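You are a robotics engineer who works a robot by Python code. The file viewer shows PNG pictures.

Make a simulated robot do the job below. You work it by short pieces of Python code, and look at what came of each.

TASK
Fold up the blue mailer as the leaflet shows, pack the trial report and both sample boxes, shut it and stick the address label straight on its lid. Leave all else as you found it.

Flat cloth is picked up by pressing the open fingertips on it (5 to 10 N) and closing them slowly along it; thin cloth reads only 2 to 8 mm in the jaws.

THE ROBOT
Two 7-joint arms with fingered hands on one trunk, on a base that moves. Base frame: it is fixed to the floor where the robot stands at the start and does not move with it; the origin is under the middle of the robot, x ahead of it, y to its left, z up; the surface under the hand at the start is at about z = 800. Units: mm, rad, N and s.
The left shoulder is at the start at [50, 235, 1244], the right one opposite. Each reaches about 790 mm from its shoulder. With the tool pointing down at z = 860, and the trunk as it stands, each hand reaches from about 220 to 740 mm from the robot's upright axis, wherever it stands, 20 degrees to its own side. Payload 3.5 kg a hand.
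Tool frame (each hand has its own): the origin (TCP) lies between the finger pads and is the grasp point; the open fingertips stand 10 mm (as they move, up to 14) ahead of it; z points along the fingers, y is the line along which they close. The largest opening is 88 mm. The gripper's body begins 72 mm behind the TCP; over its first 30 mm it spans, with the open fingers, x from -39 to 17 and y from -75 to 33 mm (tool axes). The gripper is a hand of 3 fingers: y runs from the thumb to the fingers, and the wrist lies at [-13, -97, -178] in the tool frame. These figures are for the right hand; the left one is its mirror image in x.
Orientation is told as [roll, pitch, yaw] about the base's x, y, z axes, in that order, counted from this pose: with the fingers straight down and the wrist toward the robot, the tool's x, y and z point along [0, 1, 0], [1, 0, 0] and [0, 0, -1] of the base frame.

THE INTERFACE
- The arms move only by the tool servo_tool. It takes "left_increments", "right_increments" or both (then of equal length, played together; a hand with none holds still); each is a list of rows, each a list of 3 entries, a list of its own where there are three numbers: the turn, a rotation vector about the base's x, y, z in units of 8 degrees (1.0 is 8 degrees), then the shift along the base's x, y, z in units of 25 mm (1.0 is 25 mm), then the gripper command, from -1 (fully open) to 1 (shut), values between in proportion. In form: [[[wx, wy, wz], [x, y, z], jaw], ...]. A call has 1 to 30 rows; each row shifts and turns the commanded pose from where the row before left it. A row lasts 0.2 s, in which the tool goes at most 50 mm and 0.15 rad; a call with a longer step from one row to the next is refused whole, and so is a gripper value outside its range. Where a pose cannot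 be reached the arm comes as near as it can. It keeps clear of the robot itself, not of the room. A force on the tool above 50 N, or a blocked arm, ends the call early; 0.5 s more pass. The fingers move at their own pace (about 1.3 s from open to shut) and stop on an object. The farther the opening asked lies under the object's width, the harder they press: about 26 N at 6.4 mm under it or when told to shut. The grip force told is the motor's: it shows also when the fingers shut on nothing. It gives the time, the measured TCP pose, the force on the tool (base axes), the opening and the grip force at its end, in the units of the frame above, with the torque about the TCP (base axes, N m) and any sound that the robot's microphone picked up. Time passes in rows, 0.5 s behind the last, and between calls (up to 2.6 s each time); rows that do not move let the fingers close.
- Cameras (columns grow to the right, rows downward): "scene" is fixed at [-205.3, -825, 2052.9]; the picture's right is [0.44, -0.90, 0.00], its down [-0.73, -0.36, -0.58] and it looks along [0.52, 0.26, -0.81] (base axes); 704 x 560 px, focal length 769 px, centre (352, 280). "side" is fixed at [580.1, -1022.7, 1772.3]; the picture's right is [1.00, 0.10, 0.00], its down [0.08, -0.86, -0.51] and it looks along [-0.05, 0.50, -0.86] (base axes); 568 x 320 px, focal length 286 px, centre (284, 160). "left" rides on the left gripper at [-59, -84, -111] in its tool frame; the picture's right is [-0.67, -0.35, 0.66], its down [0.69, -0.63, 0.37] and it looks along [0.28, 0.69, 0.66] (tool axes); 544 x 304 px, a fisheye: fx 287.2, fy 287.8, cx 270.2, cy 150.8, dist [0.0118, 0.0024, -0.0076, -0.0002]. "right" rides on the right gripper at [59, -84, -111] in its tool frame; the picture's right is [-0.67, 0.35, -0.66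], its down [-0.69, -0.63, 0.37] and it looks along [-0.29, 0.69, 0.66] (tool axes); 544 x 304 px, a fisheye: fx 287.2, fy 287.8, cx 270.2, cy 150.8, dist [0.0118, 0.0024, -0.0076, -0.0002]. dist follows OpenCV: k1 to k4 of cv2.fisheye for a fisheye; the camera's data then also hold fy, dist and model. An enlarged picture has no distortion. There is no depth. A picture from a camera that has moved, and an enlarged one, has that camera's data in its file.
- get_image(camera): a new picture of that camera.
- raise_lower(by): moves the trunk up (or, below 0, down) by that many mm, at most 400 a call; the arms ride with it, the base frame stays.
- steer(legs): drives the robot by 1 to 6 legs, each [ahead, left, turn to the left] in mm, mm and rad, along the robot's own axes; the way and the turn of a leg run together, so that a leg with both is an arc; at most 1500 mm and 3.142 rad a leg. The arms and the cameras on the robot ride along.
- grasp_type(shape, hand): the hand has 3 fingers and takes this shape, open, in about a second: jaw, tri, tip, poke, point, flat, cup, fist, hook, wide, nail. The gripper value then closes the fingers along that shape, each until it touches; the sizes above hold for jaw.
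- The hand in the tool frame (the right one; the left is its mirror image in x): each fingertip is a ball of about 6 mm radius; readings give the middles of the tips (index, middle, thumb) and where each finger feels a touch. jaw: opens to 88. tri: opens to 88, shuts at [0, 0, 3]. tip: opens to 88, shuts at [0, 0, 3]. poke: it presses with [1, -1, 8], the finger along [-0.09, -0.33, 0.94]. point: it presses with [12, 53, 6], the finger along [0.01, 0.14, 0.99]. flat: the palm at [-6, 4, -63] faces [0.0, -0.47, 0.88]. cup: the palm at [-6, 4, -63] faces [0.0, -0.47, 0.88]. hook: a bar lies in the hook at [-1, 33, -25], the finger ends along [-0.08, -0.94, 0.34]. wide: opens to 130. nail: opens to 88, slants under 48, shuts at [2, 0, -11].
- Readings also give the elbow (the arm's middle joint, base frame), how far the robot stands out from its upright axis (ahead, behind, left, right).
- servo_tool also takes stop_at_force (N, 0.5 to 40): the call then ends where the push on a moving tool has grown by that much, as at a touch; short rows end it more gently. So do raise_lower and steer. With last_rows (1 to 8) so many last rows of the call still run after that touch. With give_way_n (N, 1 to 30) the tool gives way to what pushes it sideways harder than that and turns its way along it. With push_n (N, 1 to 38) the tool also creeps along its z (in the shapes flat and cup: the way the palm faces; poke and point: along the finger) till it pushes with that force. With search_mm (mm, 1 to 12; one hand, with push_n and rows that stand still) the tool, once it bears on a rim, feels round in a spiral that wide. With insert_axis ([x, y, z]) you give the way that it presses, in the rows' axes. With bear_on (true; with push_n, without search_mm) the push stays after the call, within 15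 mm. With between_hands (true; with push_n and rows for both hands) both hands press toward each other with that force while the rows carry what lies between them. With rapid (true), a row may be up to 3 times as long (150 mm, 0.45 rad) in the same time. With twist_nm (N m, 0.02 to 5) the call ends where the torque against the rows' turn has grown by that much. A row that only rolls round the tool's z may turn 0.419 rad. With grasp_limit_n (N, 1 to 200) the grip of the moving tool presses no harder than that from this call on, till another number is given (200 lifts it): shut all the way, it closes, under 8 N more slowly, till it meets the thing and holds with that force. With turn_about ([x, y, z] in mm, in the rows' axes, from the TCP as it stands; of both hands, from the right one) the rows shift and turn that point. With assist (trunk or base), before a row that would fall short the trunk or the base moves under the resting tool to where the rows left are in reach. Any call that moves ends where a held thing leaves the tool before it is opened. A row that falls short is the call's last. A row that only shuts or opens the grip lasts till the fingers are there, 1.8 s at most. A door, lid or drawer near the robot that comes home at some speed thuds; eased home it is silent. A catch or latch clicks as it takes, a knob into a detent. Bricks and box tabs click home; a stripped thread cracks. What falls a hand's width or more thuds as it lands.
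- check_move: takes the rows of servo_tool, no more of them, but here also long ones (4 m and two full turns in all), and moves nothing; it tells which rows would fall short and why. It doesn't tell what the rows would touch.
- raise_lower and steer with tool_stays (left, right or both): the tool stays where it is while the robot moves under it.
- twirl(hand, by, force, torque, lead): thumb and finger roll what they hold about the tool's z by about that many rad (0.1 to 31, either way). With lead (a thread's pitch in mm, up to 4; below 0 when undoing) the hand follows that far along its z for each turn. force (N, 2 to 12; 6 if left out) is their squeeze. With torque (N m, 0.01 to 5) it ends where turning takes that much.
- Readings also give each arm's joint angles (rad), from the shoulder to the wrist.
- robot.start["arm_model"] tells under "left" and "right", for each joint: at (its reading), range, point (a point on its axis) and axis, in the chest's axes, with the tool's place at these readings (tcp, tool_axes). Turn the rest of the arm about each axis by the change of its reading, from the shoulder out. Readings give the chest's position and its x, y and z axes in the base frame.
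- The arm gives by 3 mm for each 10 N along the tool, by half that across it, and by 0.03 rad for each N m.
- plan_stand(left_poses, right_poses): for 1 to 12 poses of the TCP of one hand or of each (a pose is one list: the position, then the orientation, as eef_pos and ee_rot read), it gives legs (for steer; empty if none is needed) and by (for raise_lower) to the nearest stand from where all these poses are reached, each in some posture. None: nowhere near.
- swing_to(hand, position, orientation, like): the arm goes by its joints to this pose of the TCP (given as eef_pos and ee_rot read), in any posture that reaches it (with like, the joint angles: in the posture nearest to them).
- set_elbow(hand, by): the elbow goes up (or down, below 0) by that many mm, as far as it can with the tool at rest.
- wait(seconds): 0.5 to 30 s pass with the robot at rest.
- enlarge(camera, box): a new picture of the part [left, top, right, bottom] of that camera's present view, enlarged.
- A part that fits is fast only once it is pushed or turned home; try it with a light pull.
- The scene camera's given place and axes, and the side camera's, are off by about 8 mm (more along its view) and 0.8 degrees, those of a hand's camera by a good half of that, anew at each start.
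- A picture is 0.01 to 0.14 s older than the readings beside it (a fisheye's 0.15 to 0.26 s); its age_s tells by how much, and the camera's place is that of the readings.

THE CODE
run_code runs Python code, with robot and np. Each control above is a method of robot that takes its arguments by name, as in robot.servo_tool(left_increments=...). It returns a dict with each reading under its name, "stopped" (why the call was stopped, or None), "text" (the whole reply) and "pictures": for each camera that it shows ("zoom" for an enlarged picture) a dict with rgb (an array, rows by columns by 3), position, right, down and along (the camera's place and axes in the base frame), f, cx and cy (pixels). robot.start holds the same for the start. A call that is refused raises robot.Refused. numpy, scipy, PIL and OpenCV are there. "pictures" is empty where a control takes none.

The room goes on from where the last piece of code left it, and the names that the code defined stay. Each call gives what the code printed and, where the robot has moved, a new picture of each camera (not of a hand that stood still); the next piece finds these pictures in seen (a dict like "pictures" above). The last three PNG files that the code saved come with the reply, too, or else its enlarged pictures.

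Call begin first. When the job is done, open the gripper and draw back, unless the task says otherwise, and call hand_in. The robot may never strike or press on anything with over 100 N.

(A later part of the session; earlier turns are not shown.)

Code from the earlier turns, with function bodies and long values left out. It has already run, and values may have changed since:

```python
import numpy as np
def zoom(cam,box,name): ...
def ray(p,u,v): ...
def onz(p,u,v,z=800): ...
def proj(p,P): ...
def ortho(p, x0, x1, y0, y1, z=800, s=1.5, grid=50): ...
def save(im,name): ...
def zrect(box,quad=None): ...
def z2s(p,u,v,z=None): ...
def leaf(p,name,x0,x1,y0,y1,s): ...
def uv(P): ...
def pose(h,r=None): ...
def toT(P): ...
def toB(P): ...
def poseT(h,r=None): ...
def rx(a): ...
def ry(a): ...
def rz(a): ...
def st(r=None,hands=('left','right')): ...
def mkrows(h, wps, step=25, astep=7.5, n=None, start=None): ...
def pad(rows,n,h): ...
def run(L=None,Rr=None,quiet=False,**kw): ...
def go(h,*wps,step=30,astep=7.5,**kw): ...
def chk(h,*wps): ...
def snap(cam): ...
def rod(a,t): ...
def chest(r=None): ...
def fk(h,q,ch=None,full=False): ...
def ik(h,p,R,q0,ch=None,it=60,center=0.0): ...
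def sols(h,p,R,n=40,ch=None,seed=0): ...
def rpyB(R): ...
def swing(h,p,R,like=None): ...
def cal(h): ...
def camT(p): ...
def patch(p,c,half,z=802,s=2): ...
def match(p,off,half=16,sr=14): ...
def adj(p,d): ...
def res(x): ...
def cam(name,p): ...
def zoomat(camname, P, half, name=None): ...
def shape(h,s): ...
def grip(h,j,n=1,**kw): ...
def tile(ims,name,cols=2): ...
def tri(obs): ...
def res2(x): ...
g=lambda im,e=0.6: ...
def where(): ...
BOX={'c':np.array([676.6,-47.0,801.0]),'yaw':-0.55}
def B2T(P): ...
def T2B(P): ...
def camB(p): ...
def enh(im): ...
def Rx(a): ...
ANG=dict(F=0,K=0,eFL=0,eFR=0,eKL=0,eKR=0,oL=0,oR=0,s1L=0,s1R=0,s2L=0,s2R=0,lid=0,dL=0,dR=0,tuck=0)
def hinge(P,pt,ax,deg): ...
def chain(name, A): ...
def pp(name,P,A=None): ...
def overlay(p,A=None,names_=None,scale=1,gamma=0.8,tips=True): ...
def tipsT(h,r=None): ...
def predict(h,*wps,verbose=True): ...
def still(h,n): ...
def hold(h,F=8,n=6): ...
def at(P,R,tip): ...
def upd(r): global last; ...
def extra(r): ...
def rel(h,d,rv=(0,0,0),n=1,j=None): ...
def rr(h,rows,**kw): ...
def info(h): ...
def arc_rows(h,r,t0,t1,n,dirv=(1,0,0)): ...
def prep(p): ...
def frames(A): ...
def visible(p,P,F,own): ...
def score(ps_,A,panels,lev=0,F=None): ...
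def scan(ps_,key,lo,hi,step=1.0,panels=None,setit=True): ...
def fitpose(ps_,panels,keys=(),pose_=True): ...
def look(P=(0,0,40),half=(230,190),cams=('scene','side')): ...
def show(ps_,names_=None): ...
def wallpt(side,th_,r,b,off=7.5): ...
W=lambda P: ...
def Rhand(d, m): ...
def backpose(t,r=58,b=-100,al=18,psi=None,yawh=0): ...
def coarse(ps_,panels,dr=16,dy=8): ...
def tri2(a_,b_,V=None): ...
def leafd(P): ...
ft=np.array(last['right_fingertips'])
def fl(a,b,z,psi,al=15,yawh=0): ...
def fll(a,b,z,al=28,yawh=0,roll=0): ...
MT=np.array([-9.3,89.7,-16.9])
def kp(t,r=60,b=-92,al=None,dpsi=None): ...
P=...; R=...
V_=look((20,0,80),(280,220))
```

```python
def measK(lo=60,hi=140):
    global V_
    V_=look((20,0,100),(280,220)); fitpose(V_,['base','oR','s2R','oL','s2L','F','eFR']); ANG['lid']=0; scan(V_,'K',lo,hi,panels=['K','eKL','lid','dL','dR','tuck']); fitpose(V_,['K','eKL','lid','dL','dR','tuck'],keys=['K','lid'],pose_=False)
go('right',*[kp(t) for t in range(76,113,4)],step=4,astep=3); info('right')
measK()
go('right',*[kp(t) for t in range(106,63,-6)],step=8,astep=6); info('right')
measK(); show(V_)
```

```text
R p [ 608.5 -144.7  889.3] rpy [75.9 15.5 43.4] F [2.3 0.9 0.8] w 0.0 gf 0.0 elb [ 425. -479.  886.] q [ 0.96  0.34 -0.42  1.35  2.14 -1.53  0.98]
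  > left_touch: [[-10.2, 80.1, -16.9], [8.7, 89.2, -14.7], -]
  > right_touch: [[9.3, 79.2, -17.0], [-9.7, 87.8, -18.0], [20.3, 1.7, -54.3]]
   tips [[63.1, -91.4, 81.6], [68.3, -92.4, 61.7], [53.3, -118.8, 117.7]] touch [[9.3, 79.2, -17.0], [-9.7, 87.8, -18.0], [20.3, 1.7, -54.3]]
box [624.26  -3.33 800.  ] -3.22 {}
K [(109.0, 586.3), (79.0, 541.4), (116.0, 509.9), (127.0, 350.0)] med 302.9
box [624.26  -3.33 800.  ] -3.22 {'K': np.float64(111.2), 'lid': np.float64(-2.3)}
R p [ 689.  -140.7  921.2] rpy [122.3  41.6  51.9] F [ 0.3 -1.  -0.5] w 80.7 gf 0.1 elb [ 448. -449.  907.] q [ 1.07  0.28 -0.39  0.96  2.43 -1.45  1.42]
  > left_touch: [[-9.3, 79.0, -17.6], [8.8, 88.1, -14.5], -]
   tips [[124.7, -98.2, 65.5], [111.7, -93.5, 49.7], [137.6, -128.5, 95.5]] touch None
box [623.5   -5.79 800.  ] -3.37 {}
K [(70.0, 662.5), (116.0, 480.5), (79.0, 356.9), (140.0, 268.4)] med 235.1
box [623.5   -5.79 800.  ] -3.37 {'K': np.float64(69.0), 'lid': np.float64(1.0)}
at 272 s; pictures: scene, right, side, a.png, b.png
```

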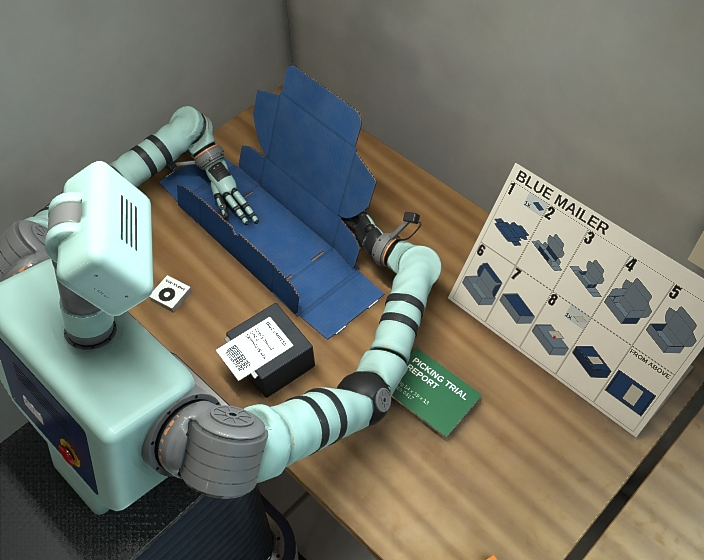

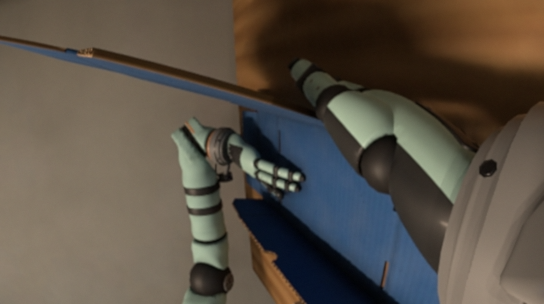

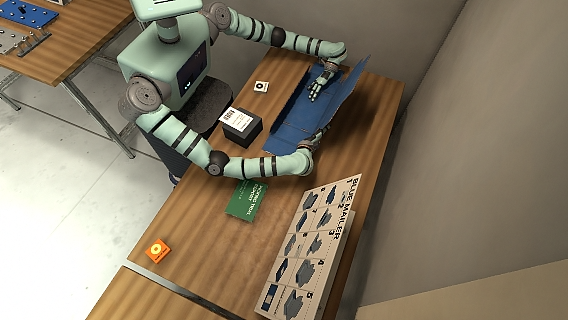

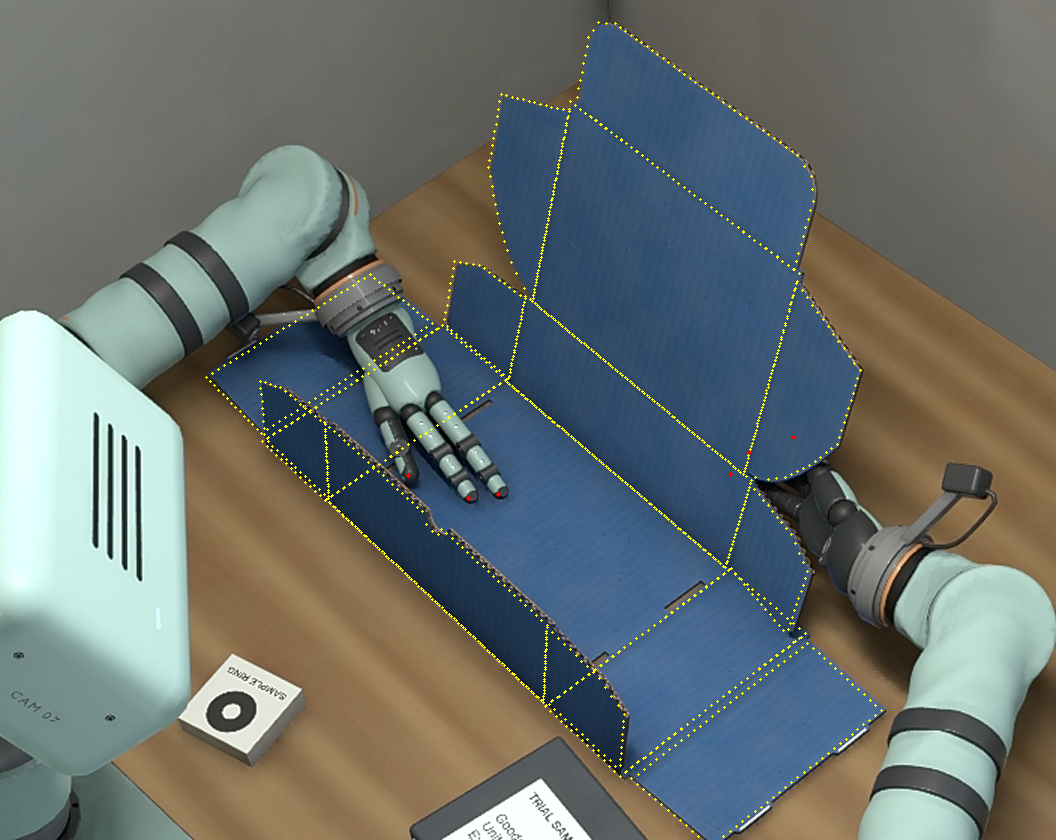

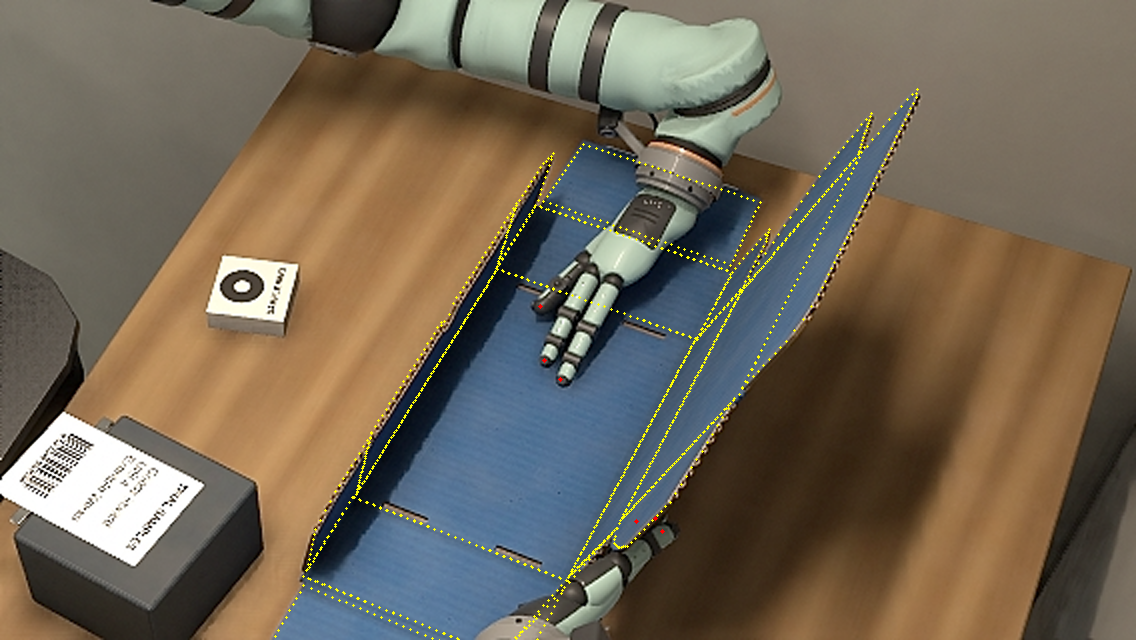

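```python
go('right',*[kp(t) for t in list(range(70,113,6))+[116,120,124,128]],step=8,astep=6); info('right'); robot.wait(seconds=1)
measK(118,145)
go('right',*[kp(t) for t in range(122,63,-6)],step=8,astep=6); info('right')
measK(72,105); show(V_)
```

```text
R p [ 595.2 -151.9  866.7] rpy [64.6  6.8 46.4] F [ 2.7 -0.   2. ] w 0.0 gf 0.1 elb [ 414. -483.  876.] q [ 0.92  0.35 -0.43  1.43  2.06 -1.54  0.77]
  > left_touch: [[-9.6, 79.8, -17.4], [8.4, 88.0, -13.0], -]
  > right_touch: [-, [-11.9, 88.4, -14.0], -]
   tips [[45.7, -94.5, 74.9], [54.2, -93.1, 54.7], [31.3, -120.8, 107.4]] touch [None, [-11.9, 88.4, -14.0], None]
box [623.99  -5.47 800.  ] -3.66 {}
K [(127.0, 586.3), (140.0, 310.5)] med 324.1
box [623.99  -5.47 800.  ] -3.66 {'K': np.float64(126.5), 'lid': np.float64(-0.1)}
R p [ 679.7 -141.1  920.3] rpy [117.5  39.5  49.8] F [1.  0.4 0.9] w 0.0 gf 0.0 elb [ 441. -454.  902.] q [ 1.05  0.3  -0.4   1.02  2.4  -1.44  1.39]
  > left_touch: [[-10.1, 79.1, -15.9], [8.9, 87.8, -12.9], -]
   tips [[119.7, -96.2, 68.5], [105.0, -89.6, 54.4], [131.6, -125.3, 99.8]] touch None
box [623.88  -5.77 800.  ] -3.51 {}
K [(90.0, 667.0), (79.0, 573.3), (99.0, 345.3), (105.0, 317.7)] med 341.9
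box [623.88  -5.77 800.  ] -3.51 {'K': np.float64(90.2), 'lid': np.float64(0.5)}
at 282 s; pictures: scene, right, left, side, a.png, b.png
```

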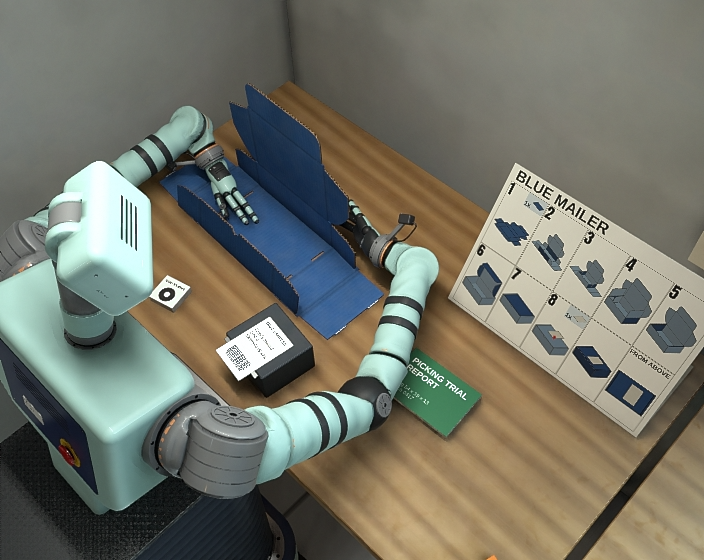

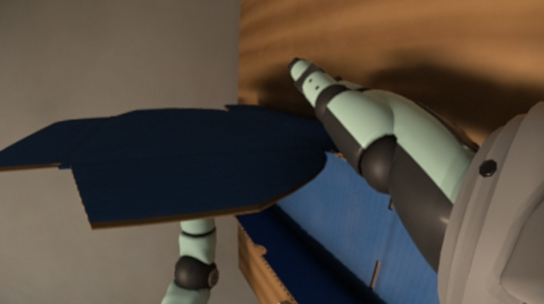

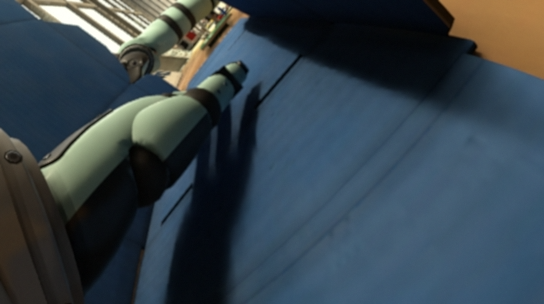

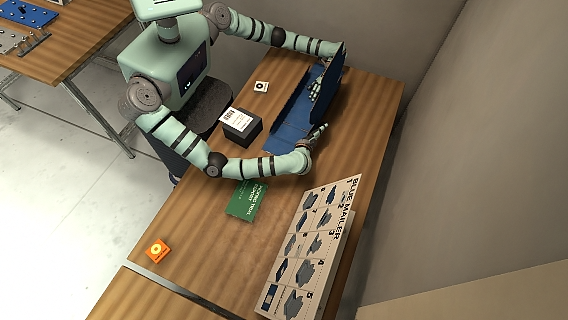

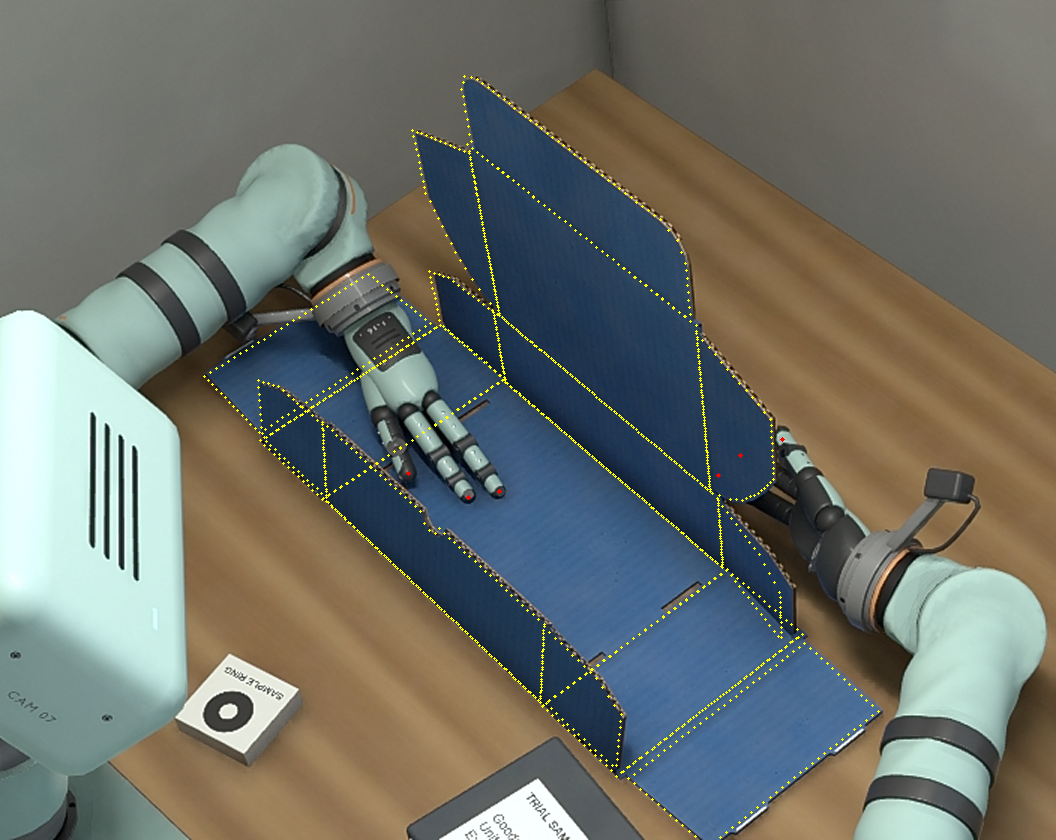

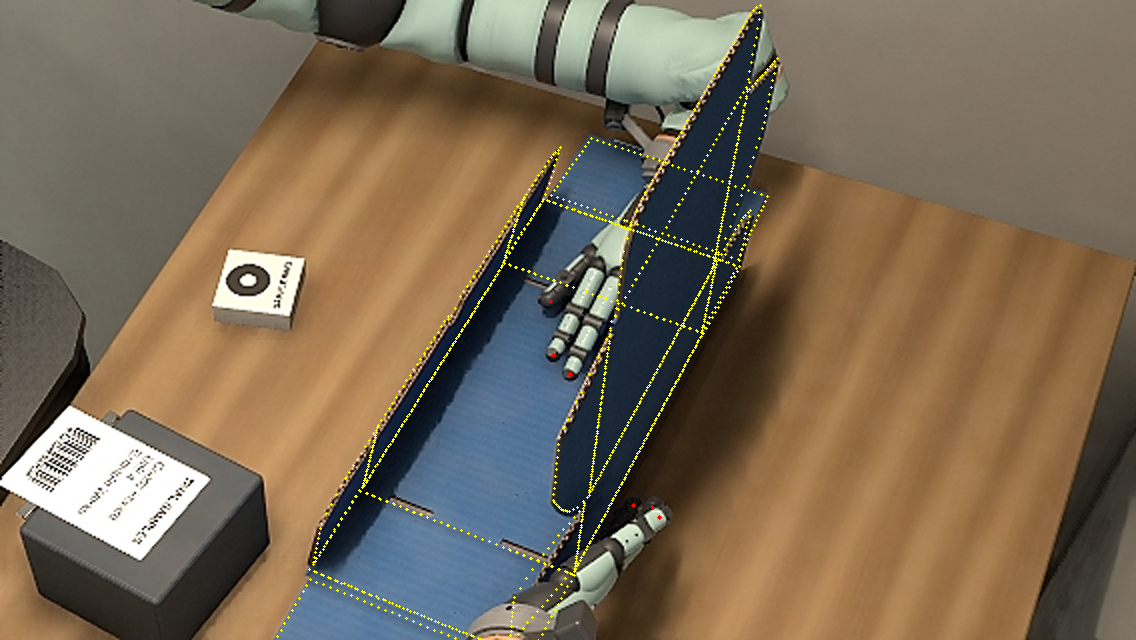

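```python
def earpt(wall,S,phi,r,z,off=7.5):
    sa=1 if wall=='K' else -1; sb=1 if S=='L' else -1; f=np.radians(phi)
    return B2T([sa*(80.5-r*np.sin(f)+off*np.cos(f)), sb*(117.7+r*np.cos(f)+off*np.sin(f)), z])
def Rside(al=22,psi=70,yawh=0):
    Rb=rz(BOX['yaw'])@rz(yawh)
    return Rhand(Rb@[0,np.cos(np.radians(al)),-np.sin(np.radians(al))],Rb@[-np.sin(np.radians(psi)),0,np.cos(np.radians(psi))])
Re=Rside(24,70)
E=lambda phi,r=62,z=28:(at(earpt('K','R',phi,r,z),Re,MT),Re)
P0=at(B2T([108,-185,40]),Re,MT)
w_=Re@[-13,-97,-178]+P0; c_=Re@[59,-84,-111]+P0; print(w_,leafd(w_),c_,leafd(c_))
o=predict('right',(P0,Re),E(0),E(60),E(122))
go('right',(P0,Re),step=10,astep=4); info('right')
go('right',*[E(f) for f in list(range(0,121,10))+[123]],step=8); info('right')
def meas(keys,P=(20,-60,50),half=(200,170),base=True):
    global V_
    V_=look(P,half)
    for c in ('left','right'):
        V_.append(prep(cam(c,snap(c))))
    if base: fitpose(V_[:2],['base','oR','s2R','oL','s2L','K','lid'])
    for k,(lo,hi) in keys.items(): scan(V_,k,lo,hi)
meas({'eKR':(100,150)})
go('right',*[E(f) for f in range(110,59,-10)],step=12); info('right')
meas({'eKR':(60,110),'K':(80,100)}); show(V_)
```

```text
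[ 703.07 -422.79  937.78] 115.06462246008165 [ 691.29 -339.42  990.24] 151.27735216144964
right err 0.000 elbow [ 433. -514.  909.] wrist [ 702. -420.  941.] q [ 0.99  0.49 -0.37  1.18  2.38 -1.67  1.17]
right err 0.000 elbow [ 418. -520.  894.] wrist [ 682. -413.  929.] q [ 0.92  0.49 -0.38  1.28  2.34 -1.63  1.18]
right err 0.000 elbow [ 386. -531.  868.] wrist [ 627. -385.  929.] q [ 0.79  0.5  -0.41  1.57  2.21 -1.5   1.28]
right err 0.000 elbow [ 400. -489.  864.] wrist [ 624. -321.  929.] q [ 0.85  0.37 -0.48  1.53  2.07 -1.4   1.31]
R p [ 651.1 -231.6  892.1] rpy [86.5 29.3 40.1] F [-0.1 -0.   0.4] w 0.0 gf 0.1 elb [ 433. -516.  906.] q [ 0.98  0.5  -0.38  1.19  2.38 -1.66  1.17]
  > left_touch: [[-9.8, 80.0, -16.6], [9.1, 89.3, -14.4], -]
   tips [[109.9, -186.3, 62.6], [102.4, -184.2, 42.6], [109.5, -208.7, 100.9]] touch None
R p [ 570.  -177.8  879.2] rpy [86.1 29.8 39.6] F [ 1.1 -1.1 -0.4] w 80.8 gf 0.1 elb [ 392. -538.  875.] q [ 0.82  0.53 -0.51  1.6   2.18 -1.37  1.27]
STOPPED stopped in row 21 (right hand): the arm was blocked (forearm on something outside); the commanded pose is now the measured one
  > left_touch: [[-10.0, 79.8, -16.9], [9.0, 88.5, -14.6], -]
  > right_touch: [-, [-7.1, 93.0, -13.7], -]
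  > the right forearm leant on something, up to 51 N
  > hardest press of base, trunk or arm so far: 49 N
   tips [[25.8, -138.1, 49.2], [23.7, -137.4, 28.0], [25.4, -160.2, 87.7]] touch [None, [-7.1, 93.0, -13.7], None]
box [624.37  -6.82 800.  ] -3.56 {}
eKR [(100.0, 80.6), (146.0, 59.9), (125.0, 55.3), (130.0, 54.4)] med 55.3
R p [ 577.9 -197.2  881.4] rpy [86.5 29.8 40.3] F [ 0.1 -0.5  0.1] w 80.8 gf 0.0 elb [ 391. -550.  881.] q [ 0.82  0.56 -0.5   1.57  2.25 -1.4   1.23]
  > left_touch: [[-9.6, 79.2, -16.6], [9.0, 88.9, -14.2], -]
  > hardest press of base, trunk or arm so far: 49 N
   tips [[33.2, -154.8, 51.4], [30.0, -154.4, 30.1], [34.0, -177.6, 89.7]] touch None
box [624.55  -6.99 800.  ] -3.55 {}
eKR [(68.0, 138.7), (91.0, 74.0), (98.0, 73.4)] med 74.0
K [(90.0, 516.0)] med 419.2
at 292 s; hardest press of base, trunk or arm so far: 49 N; pictures: scene, right, side, a.png, b.png, c.png
```

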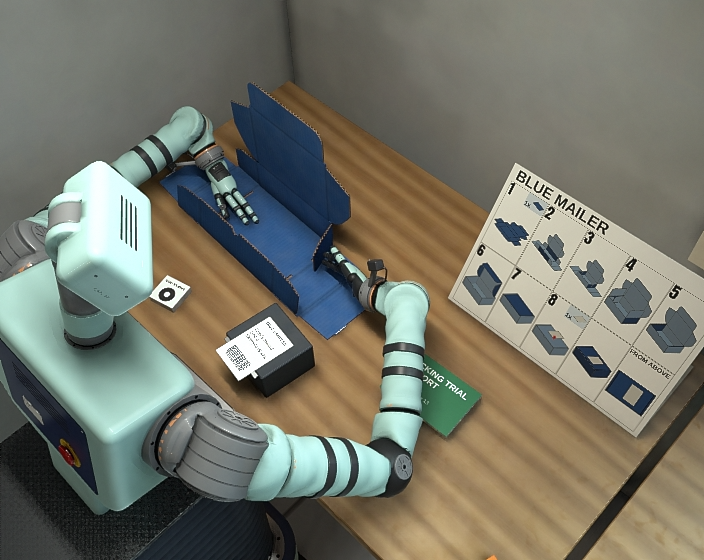

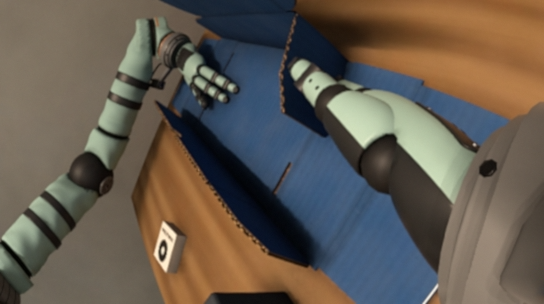

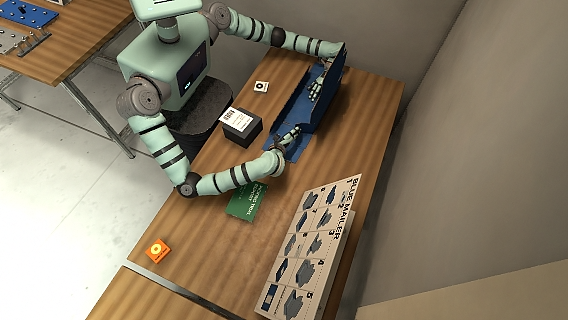

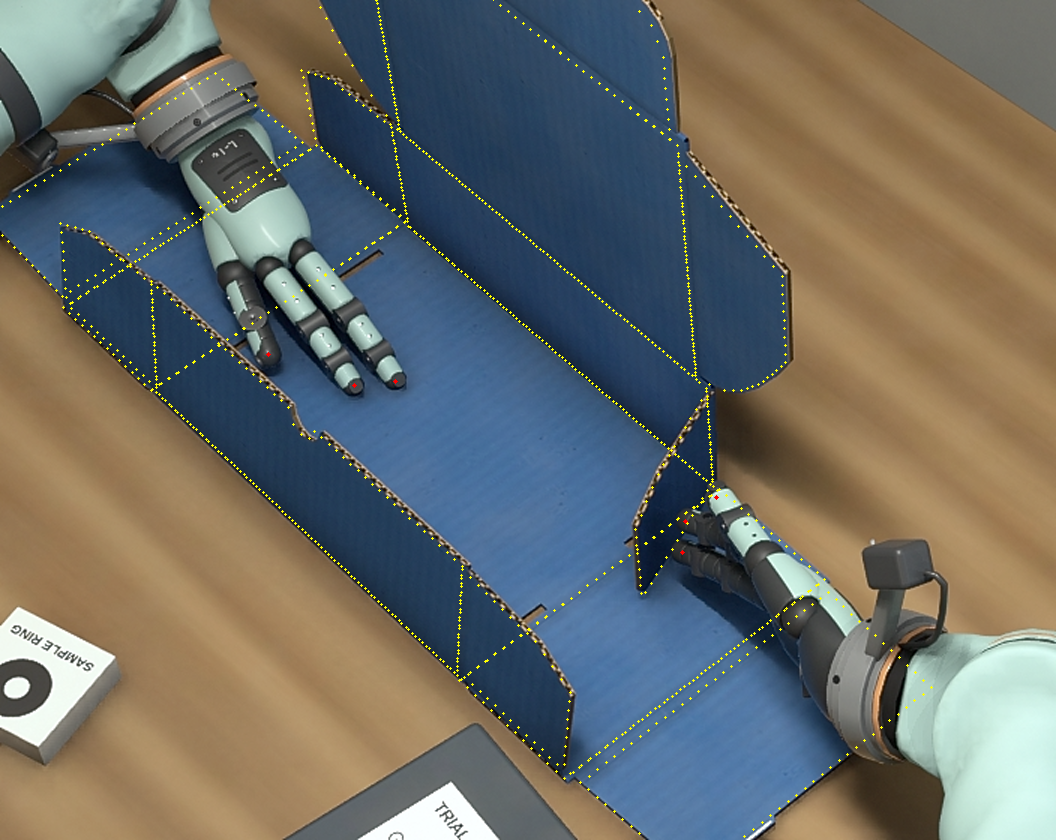

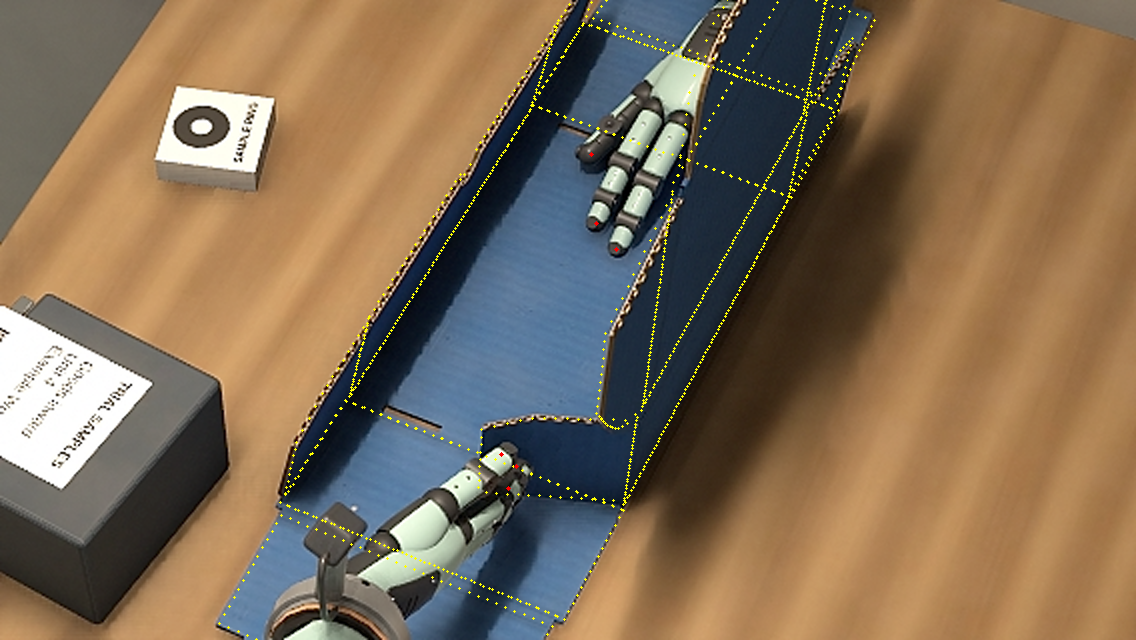

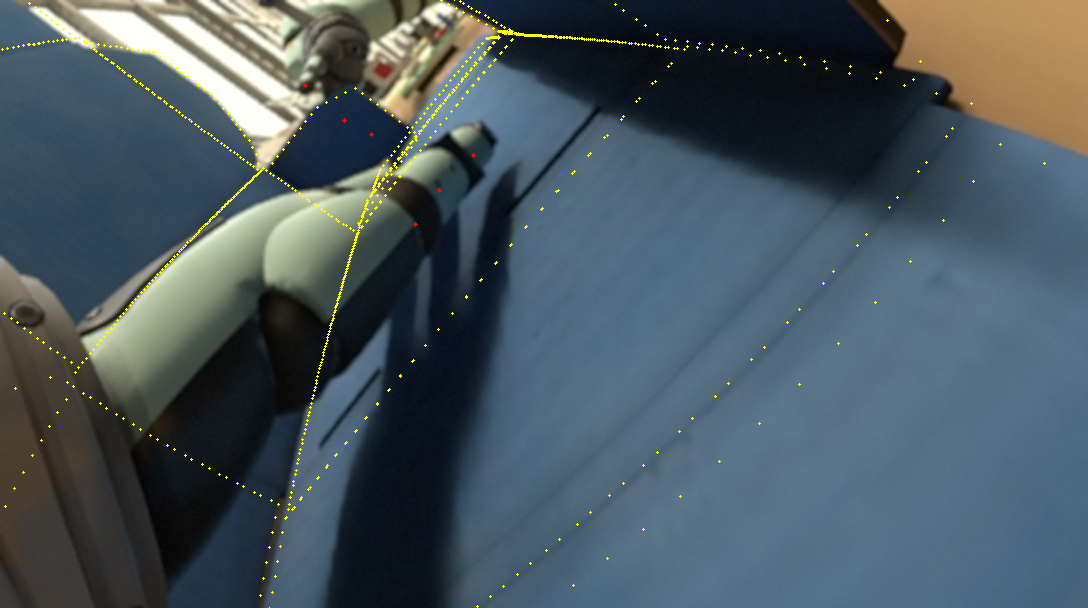

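```python
r=upd(robot.set_elbow(hand='right',by=90)); st(r,['right']); extra(r)
PRN=np.array([[497,-186],[478,-302],[372,-284],[391,-170]])
def prn_d(P):
    # distance to printer (box incl. label)
    q=rz(9.5)@(np.asarray(P)-[425,-234,838]); d=np.maximum(abs(q)-[72,60,41],0); return np.linalg.norm(d)
def guard(h,wps):
    o=predict(h,*wps,verbose=False); bad=[]
    e=np.array([a[1] for a in o]); w=np.array([a[2] for a in o])
    if max(a[0] for a in o)>0.01: bad.append('ik %.3f'%max(a[0] for a in o))
    if e[:,1].max()>314: bad.append('elbow v %.0f'%e[:,1].max())
    if w[:,1].max()>300: bad.append('wrist v %.0f'%w[:,1].max())
    if e[:,2].min()<902: bad.append('elbow z %.0f'%e[:,2].min())
    if w[:,2].min()<872: bad.append('wrist z %.0f'%w[:,2].min())
    d=min(prn_d(a+(b-a)*t) for a,b in zip(e,w) for t in np.linspace(0,1,8))
    if d<72: bad.append('printer %.0f'%d)
    dl=min([leafd(a) for a in w if a[1]<-330] or [999])
    if dl<75: bad.append('leaflet %.0f'%dl)
    return bad
_go=go
def go(h,*wps,force=False,**kw):
    bad=guard(h,wps)
    if bad:
        print('GUARD',h,bad)
        if not force: raise RuntimeError('guard')
    r=_go(h,*wps,**kw)
    if r['stopped'] and 'as much as was asked' not in r['stopped']:
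        if kw.get('quiet'): st(r,[h]); extra(r)
        raise RuntimeError('stopped')
    return r
_extra=extra
def extra(r):
    _extra({'text':'\n'.join(l for l in r['text'].split('\n') if not (l.startswith('hardest press') and ' 49 N' in l))})
go('right',E(40),E(20),step=12); info('right')
meas({'eKR':(20,110)},base=False)
```

```text
R p [ 577.3 -199.4  879.6] rpy [86.5 29.7 40.2] F [-0.2 -0.5 -0.7] w 80.8 gf 0.1 elb [ 431. -593.  967.] q [ 1.09  0.85 -1.02  1.58  2.63 -0.97  0.84]
  > left_touch: [[-9.4, 79.0, -16.9], [9.1, 87.8, -15.0], -]
  > hardest press of base, trunk or arm so far: 49 N
R p [ 613.4 -222.6  881. ] rpy [86.5 29.7 40.3] F [ 0.1 -0.7  0.7] w 80.8 gf 0.0 elb [ 430. -582.  958.] q [ 1.08  0.8  -0.91  1.41  2.66 -1.18  0.87]
  > left_touch: [[-9.5, 80.3, -17.3], [9.5, 88.4, -13.7], -]
   tips [[70.0, -177.8, 51.1], [66.8, -177.4, 29.8], [70.7, -200.5, 89.3]] touch None
eKR [(67.0, 150.3), (93.0, 67.0), (36.0, 57.3), (24.0, 48.3)] med 64.9
at 295 s; hardest press of base, trunk or arm so far: 49 N; pictures: scene, right, side, 339_zoom.png, 340_zoom.png
```

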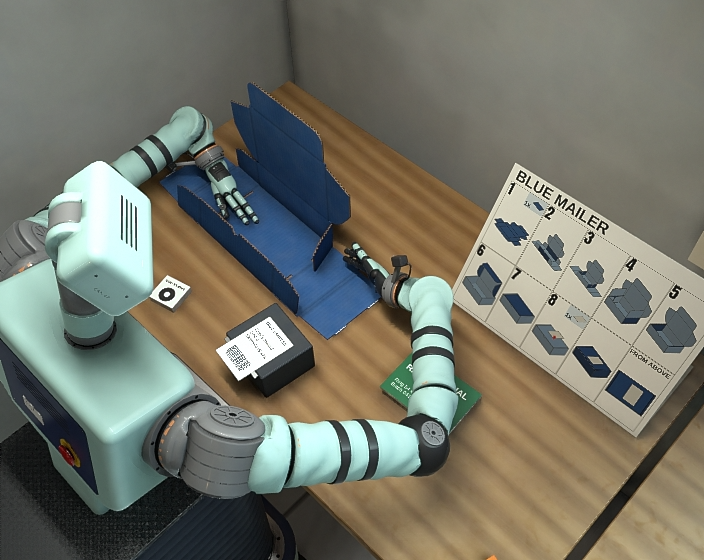

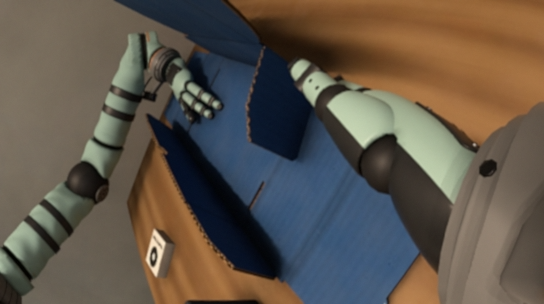

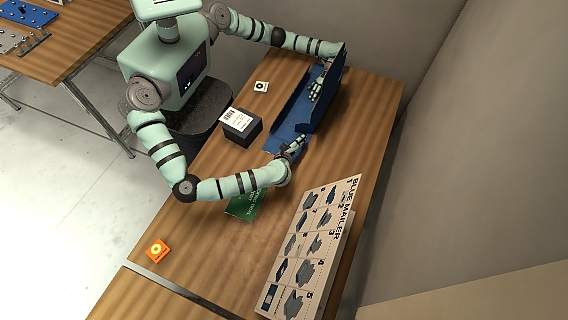

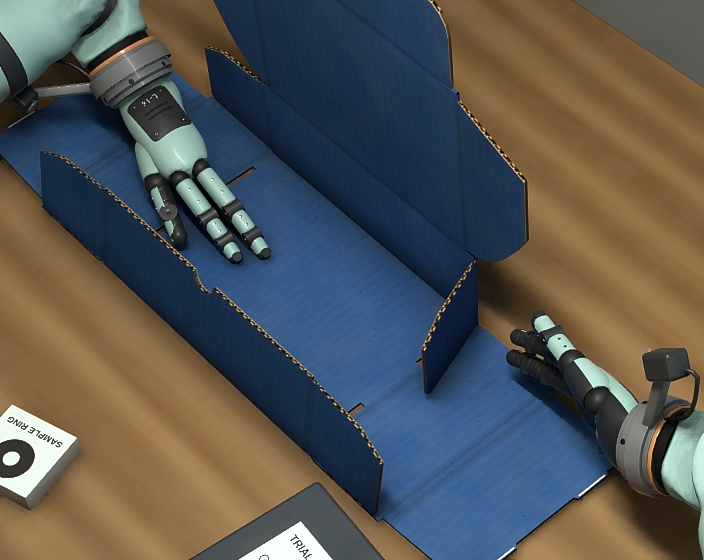

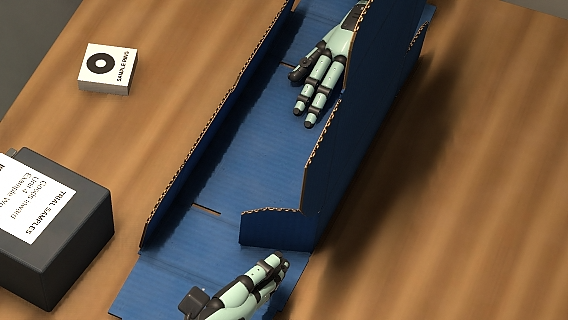

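```python
go('right',*[E(f) for f in list(range(40,121,10))+[124]],step=8); info('right')
meas({'eKR':(105,150)},base=False)
go('right',*[E(f) for f in range(110,59,-10)],step=12); info('right')
meas({'eKR':(70,110),'K':(82,100)}); show(V_[:2])
```

```text
R p [ 576.9 -131.7  879.2] rpy [86.4 29.9 40.2] F [-0.5 -1.3  0.1] w 0.1 gf 0.0 elb [ 438. -539.  939.] q [ 1.08  0.65 -0.93  1.53  2.37 -0.96  1.02]
  > left_touch: [[-10.1, 79.3, -16.7], [9.1, 87.7, -14.2], -]
  > right_touch: [[13.3, 87.2, -19.8], -, -]
   tips [[28.0, -89.6, 48.4], [25.0, -89.3, 28.0], [28.7, -112.1, 87.4]] touch [[13.3, 87.2, -19.8], None, None]
eKR [(129.0, 103.3), (119.0, 73.5)] med 72.4
R p [ 578.5 -198.9  880.7] rpy [86.9 29.3 40.2] F [-0.4 -0.2  0.2] w 0.1 gf 0.1 elb [ 416. -585.  937.] q [ 0.99  0.78 -0.85  1.58  2.49 -1.08  0.96]
  > left_touch: [[-9.9, 78.9, -16.3], [9.5, 87.5, -13.7], -]
   tips [[29.5, -155.9, 51.4], [30.1, -154.8, 30.6], [34.5, -179.4, 89.3]] touch None
box [624.03  -6.25 800.  ] -3.53 {}
eKR [(82.0, 105.3)] med 69.0
K [(85.0, 516.1), (100.0, 320.5)] med 359.0
at 301 s; hardest press of base, trunk or arm so far: 49 N; pictures: scene, right, left, side, a.png, b.png
```

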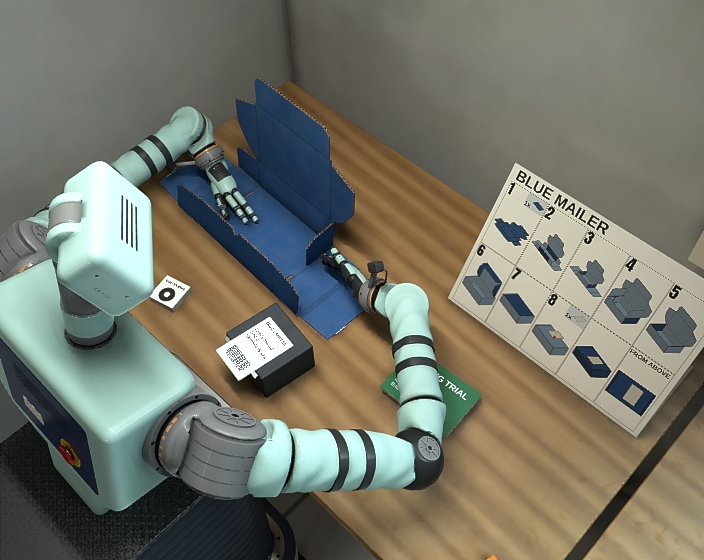

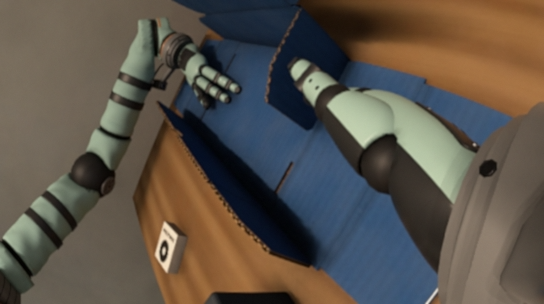

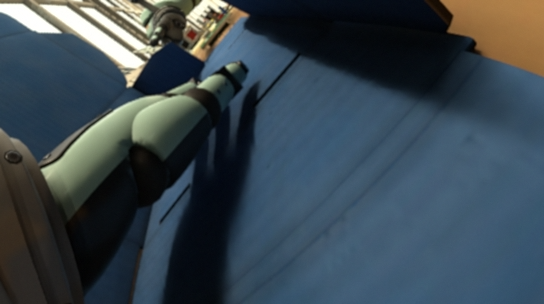

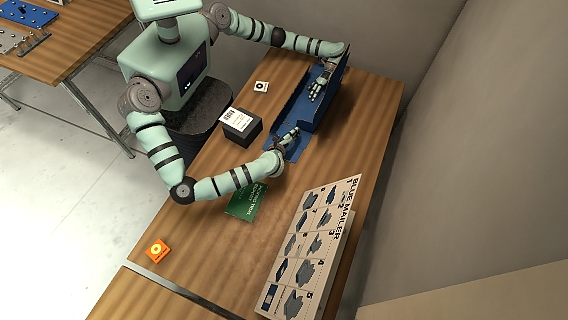

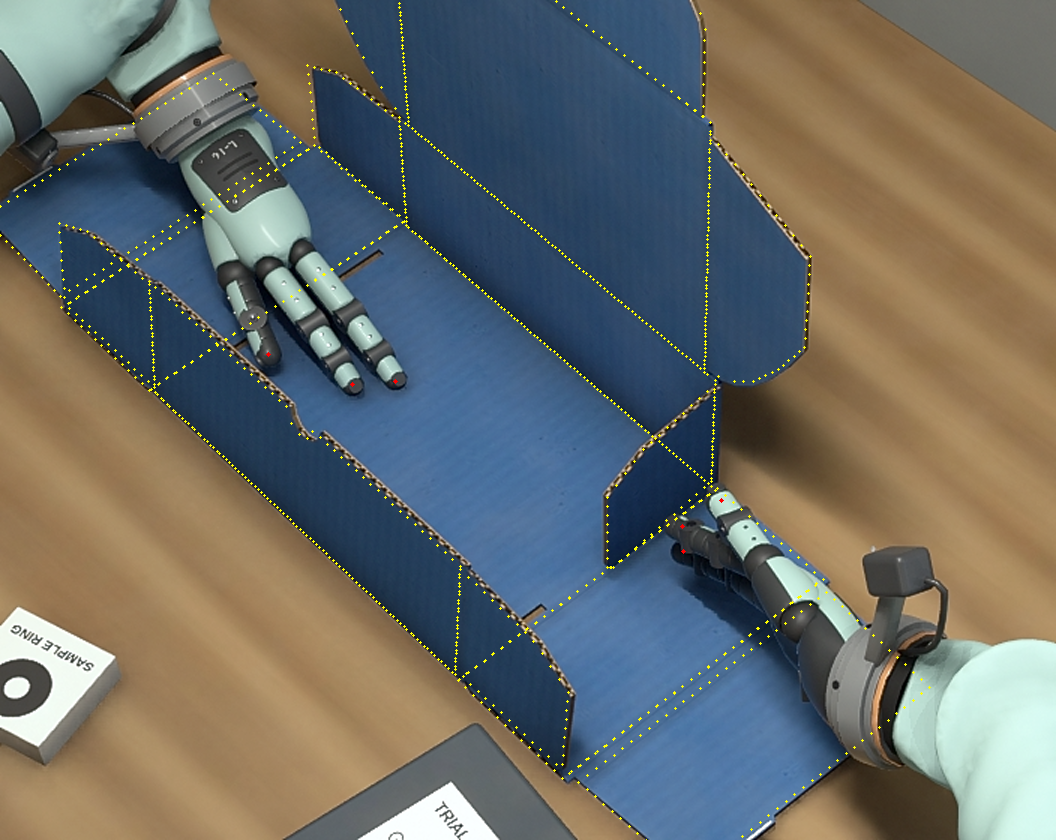

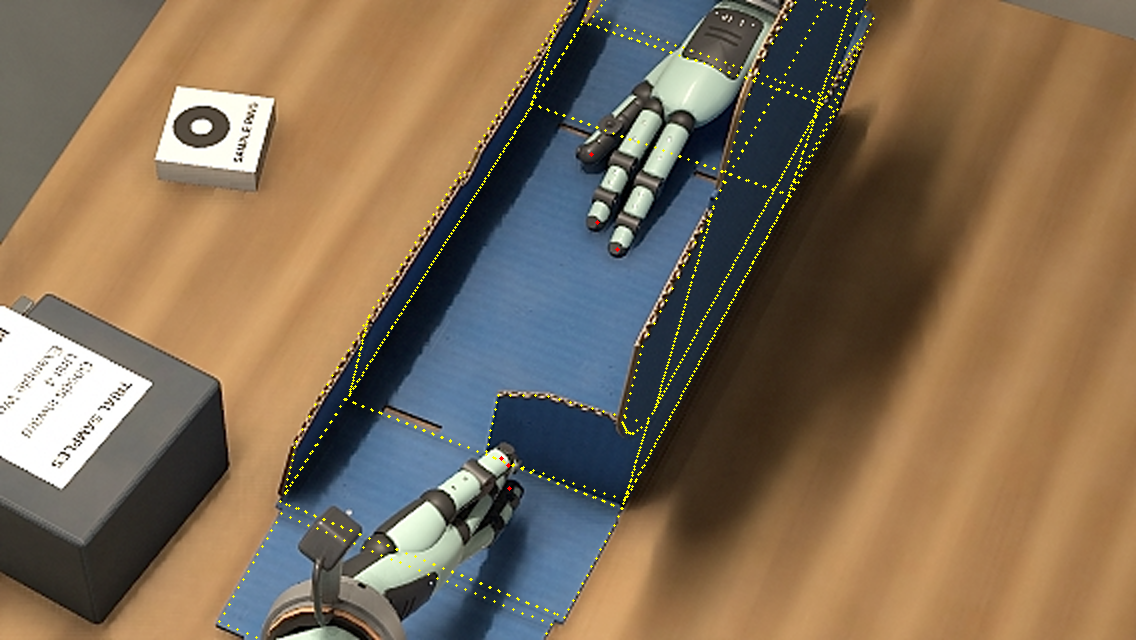

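```python
go('right',*[E(f,60,24) for f in list(range(70,131,10))+[135]],step=8); info('right')
meas({'K':(70,95),'eKR':(115,160)},base=False)
go('right',*[E(f,62,26) for f in range(120,59,-10)],step=12); info('right')
meas({'K':(76,100),'eKR':(70,110)}); show(V_[:2])
```

```text
R p [ 581.7 -122.4  874.8] rpy [86.3 29.7 40.5] F [ 1.2 -1.  -0.2] w 0.1 gf 0.1 elb [ 445. -531.  935.] q [ 1.09  0.6  -0.93  1.48  2.37 -0.99  1.02]
  > left_touch: [[-9.4, 80.1, -16.9], [9.1, 88.2, -14.1], -]
  > right_touch: [-, [-5.4, 95.6, -15.0], -]
   tips [[28.6, -79.4, 45.4], [28.8, -79.0, 24.3], [33.3, -102.9, 83.3]] touch [None, [-5.4, 95.6, -15.0], None]
K [(85.0, 420.1), (79.0, 416.4)] med 326.0
eKR [(137.0, 108.9), (123.0, 73.9), (159.0, 72.2), (118.0, 70.5)] med 72.8
R p [ 578.3 -197.3  877.6] rpy [86.8 29.7 40.3] F [-0.1  0.3 -0.4] w 0.1 gf 0.1 elb [ 418. -582.  936.] q [ 0.98  0.77 -0.84  1.57  2.48 -1.09  0.98]
  > left_touch: [[-10.0, 79.2, -16.8], [9.9, 87.7, -14.6], -]
   tips [[30.0, -154.7, 48.0], [31.7, -154.6, 26.3], [34.7, -178.4, 85.7]] touch None
box [624.61  -6.62 800.  ] -3.53 {}
K [(84.0, 409.5), (80.0, 408.8), (98.0, 293.7)] med 293.7
eKR [(91.0, 150.6)] med 98.0
at 307 s; hardest press of base, trunk or arm so far: 49 N; pictures: scene, left, side, a.png, b.png
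```

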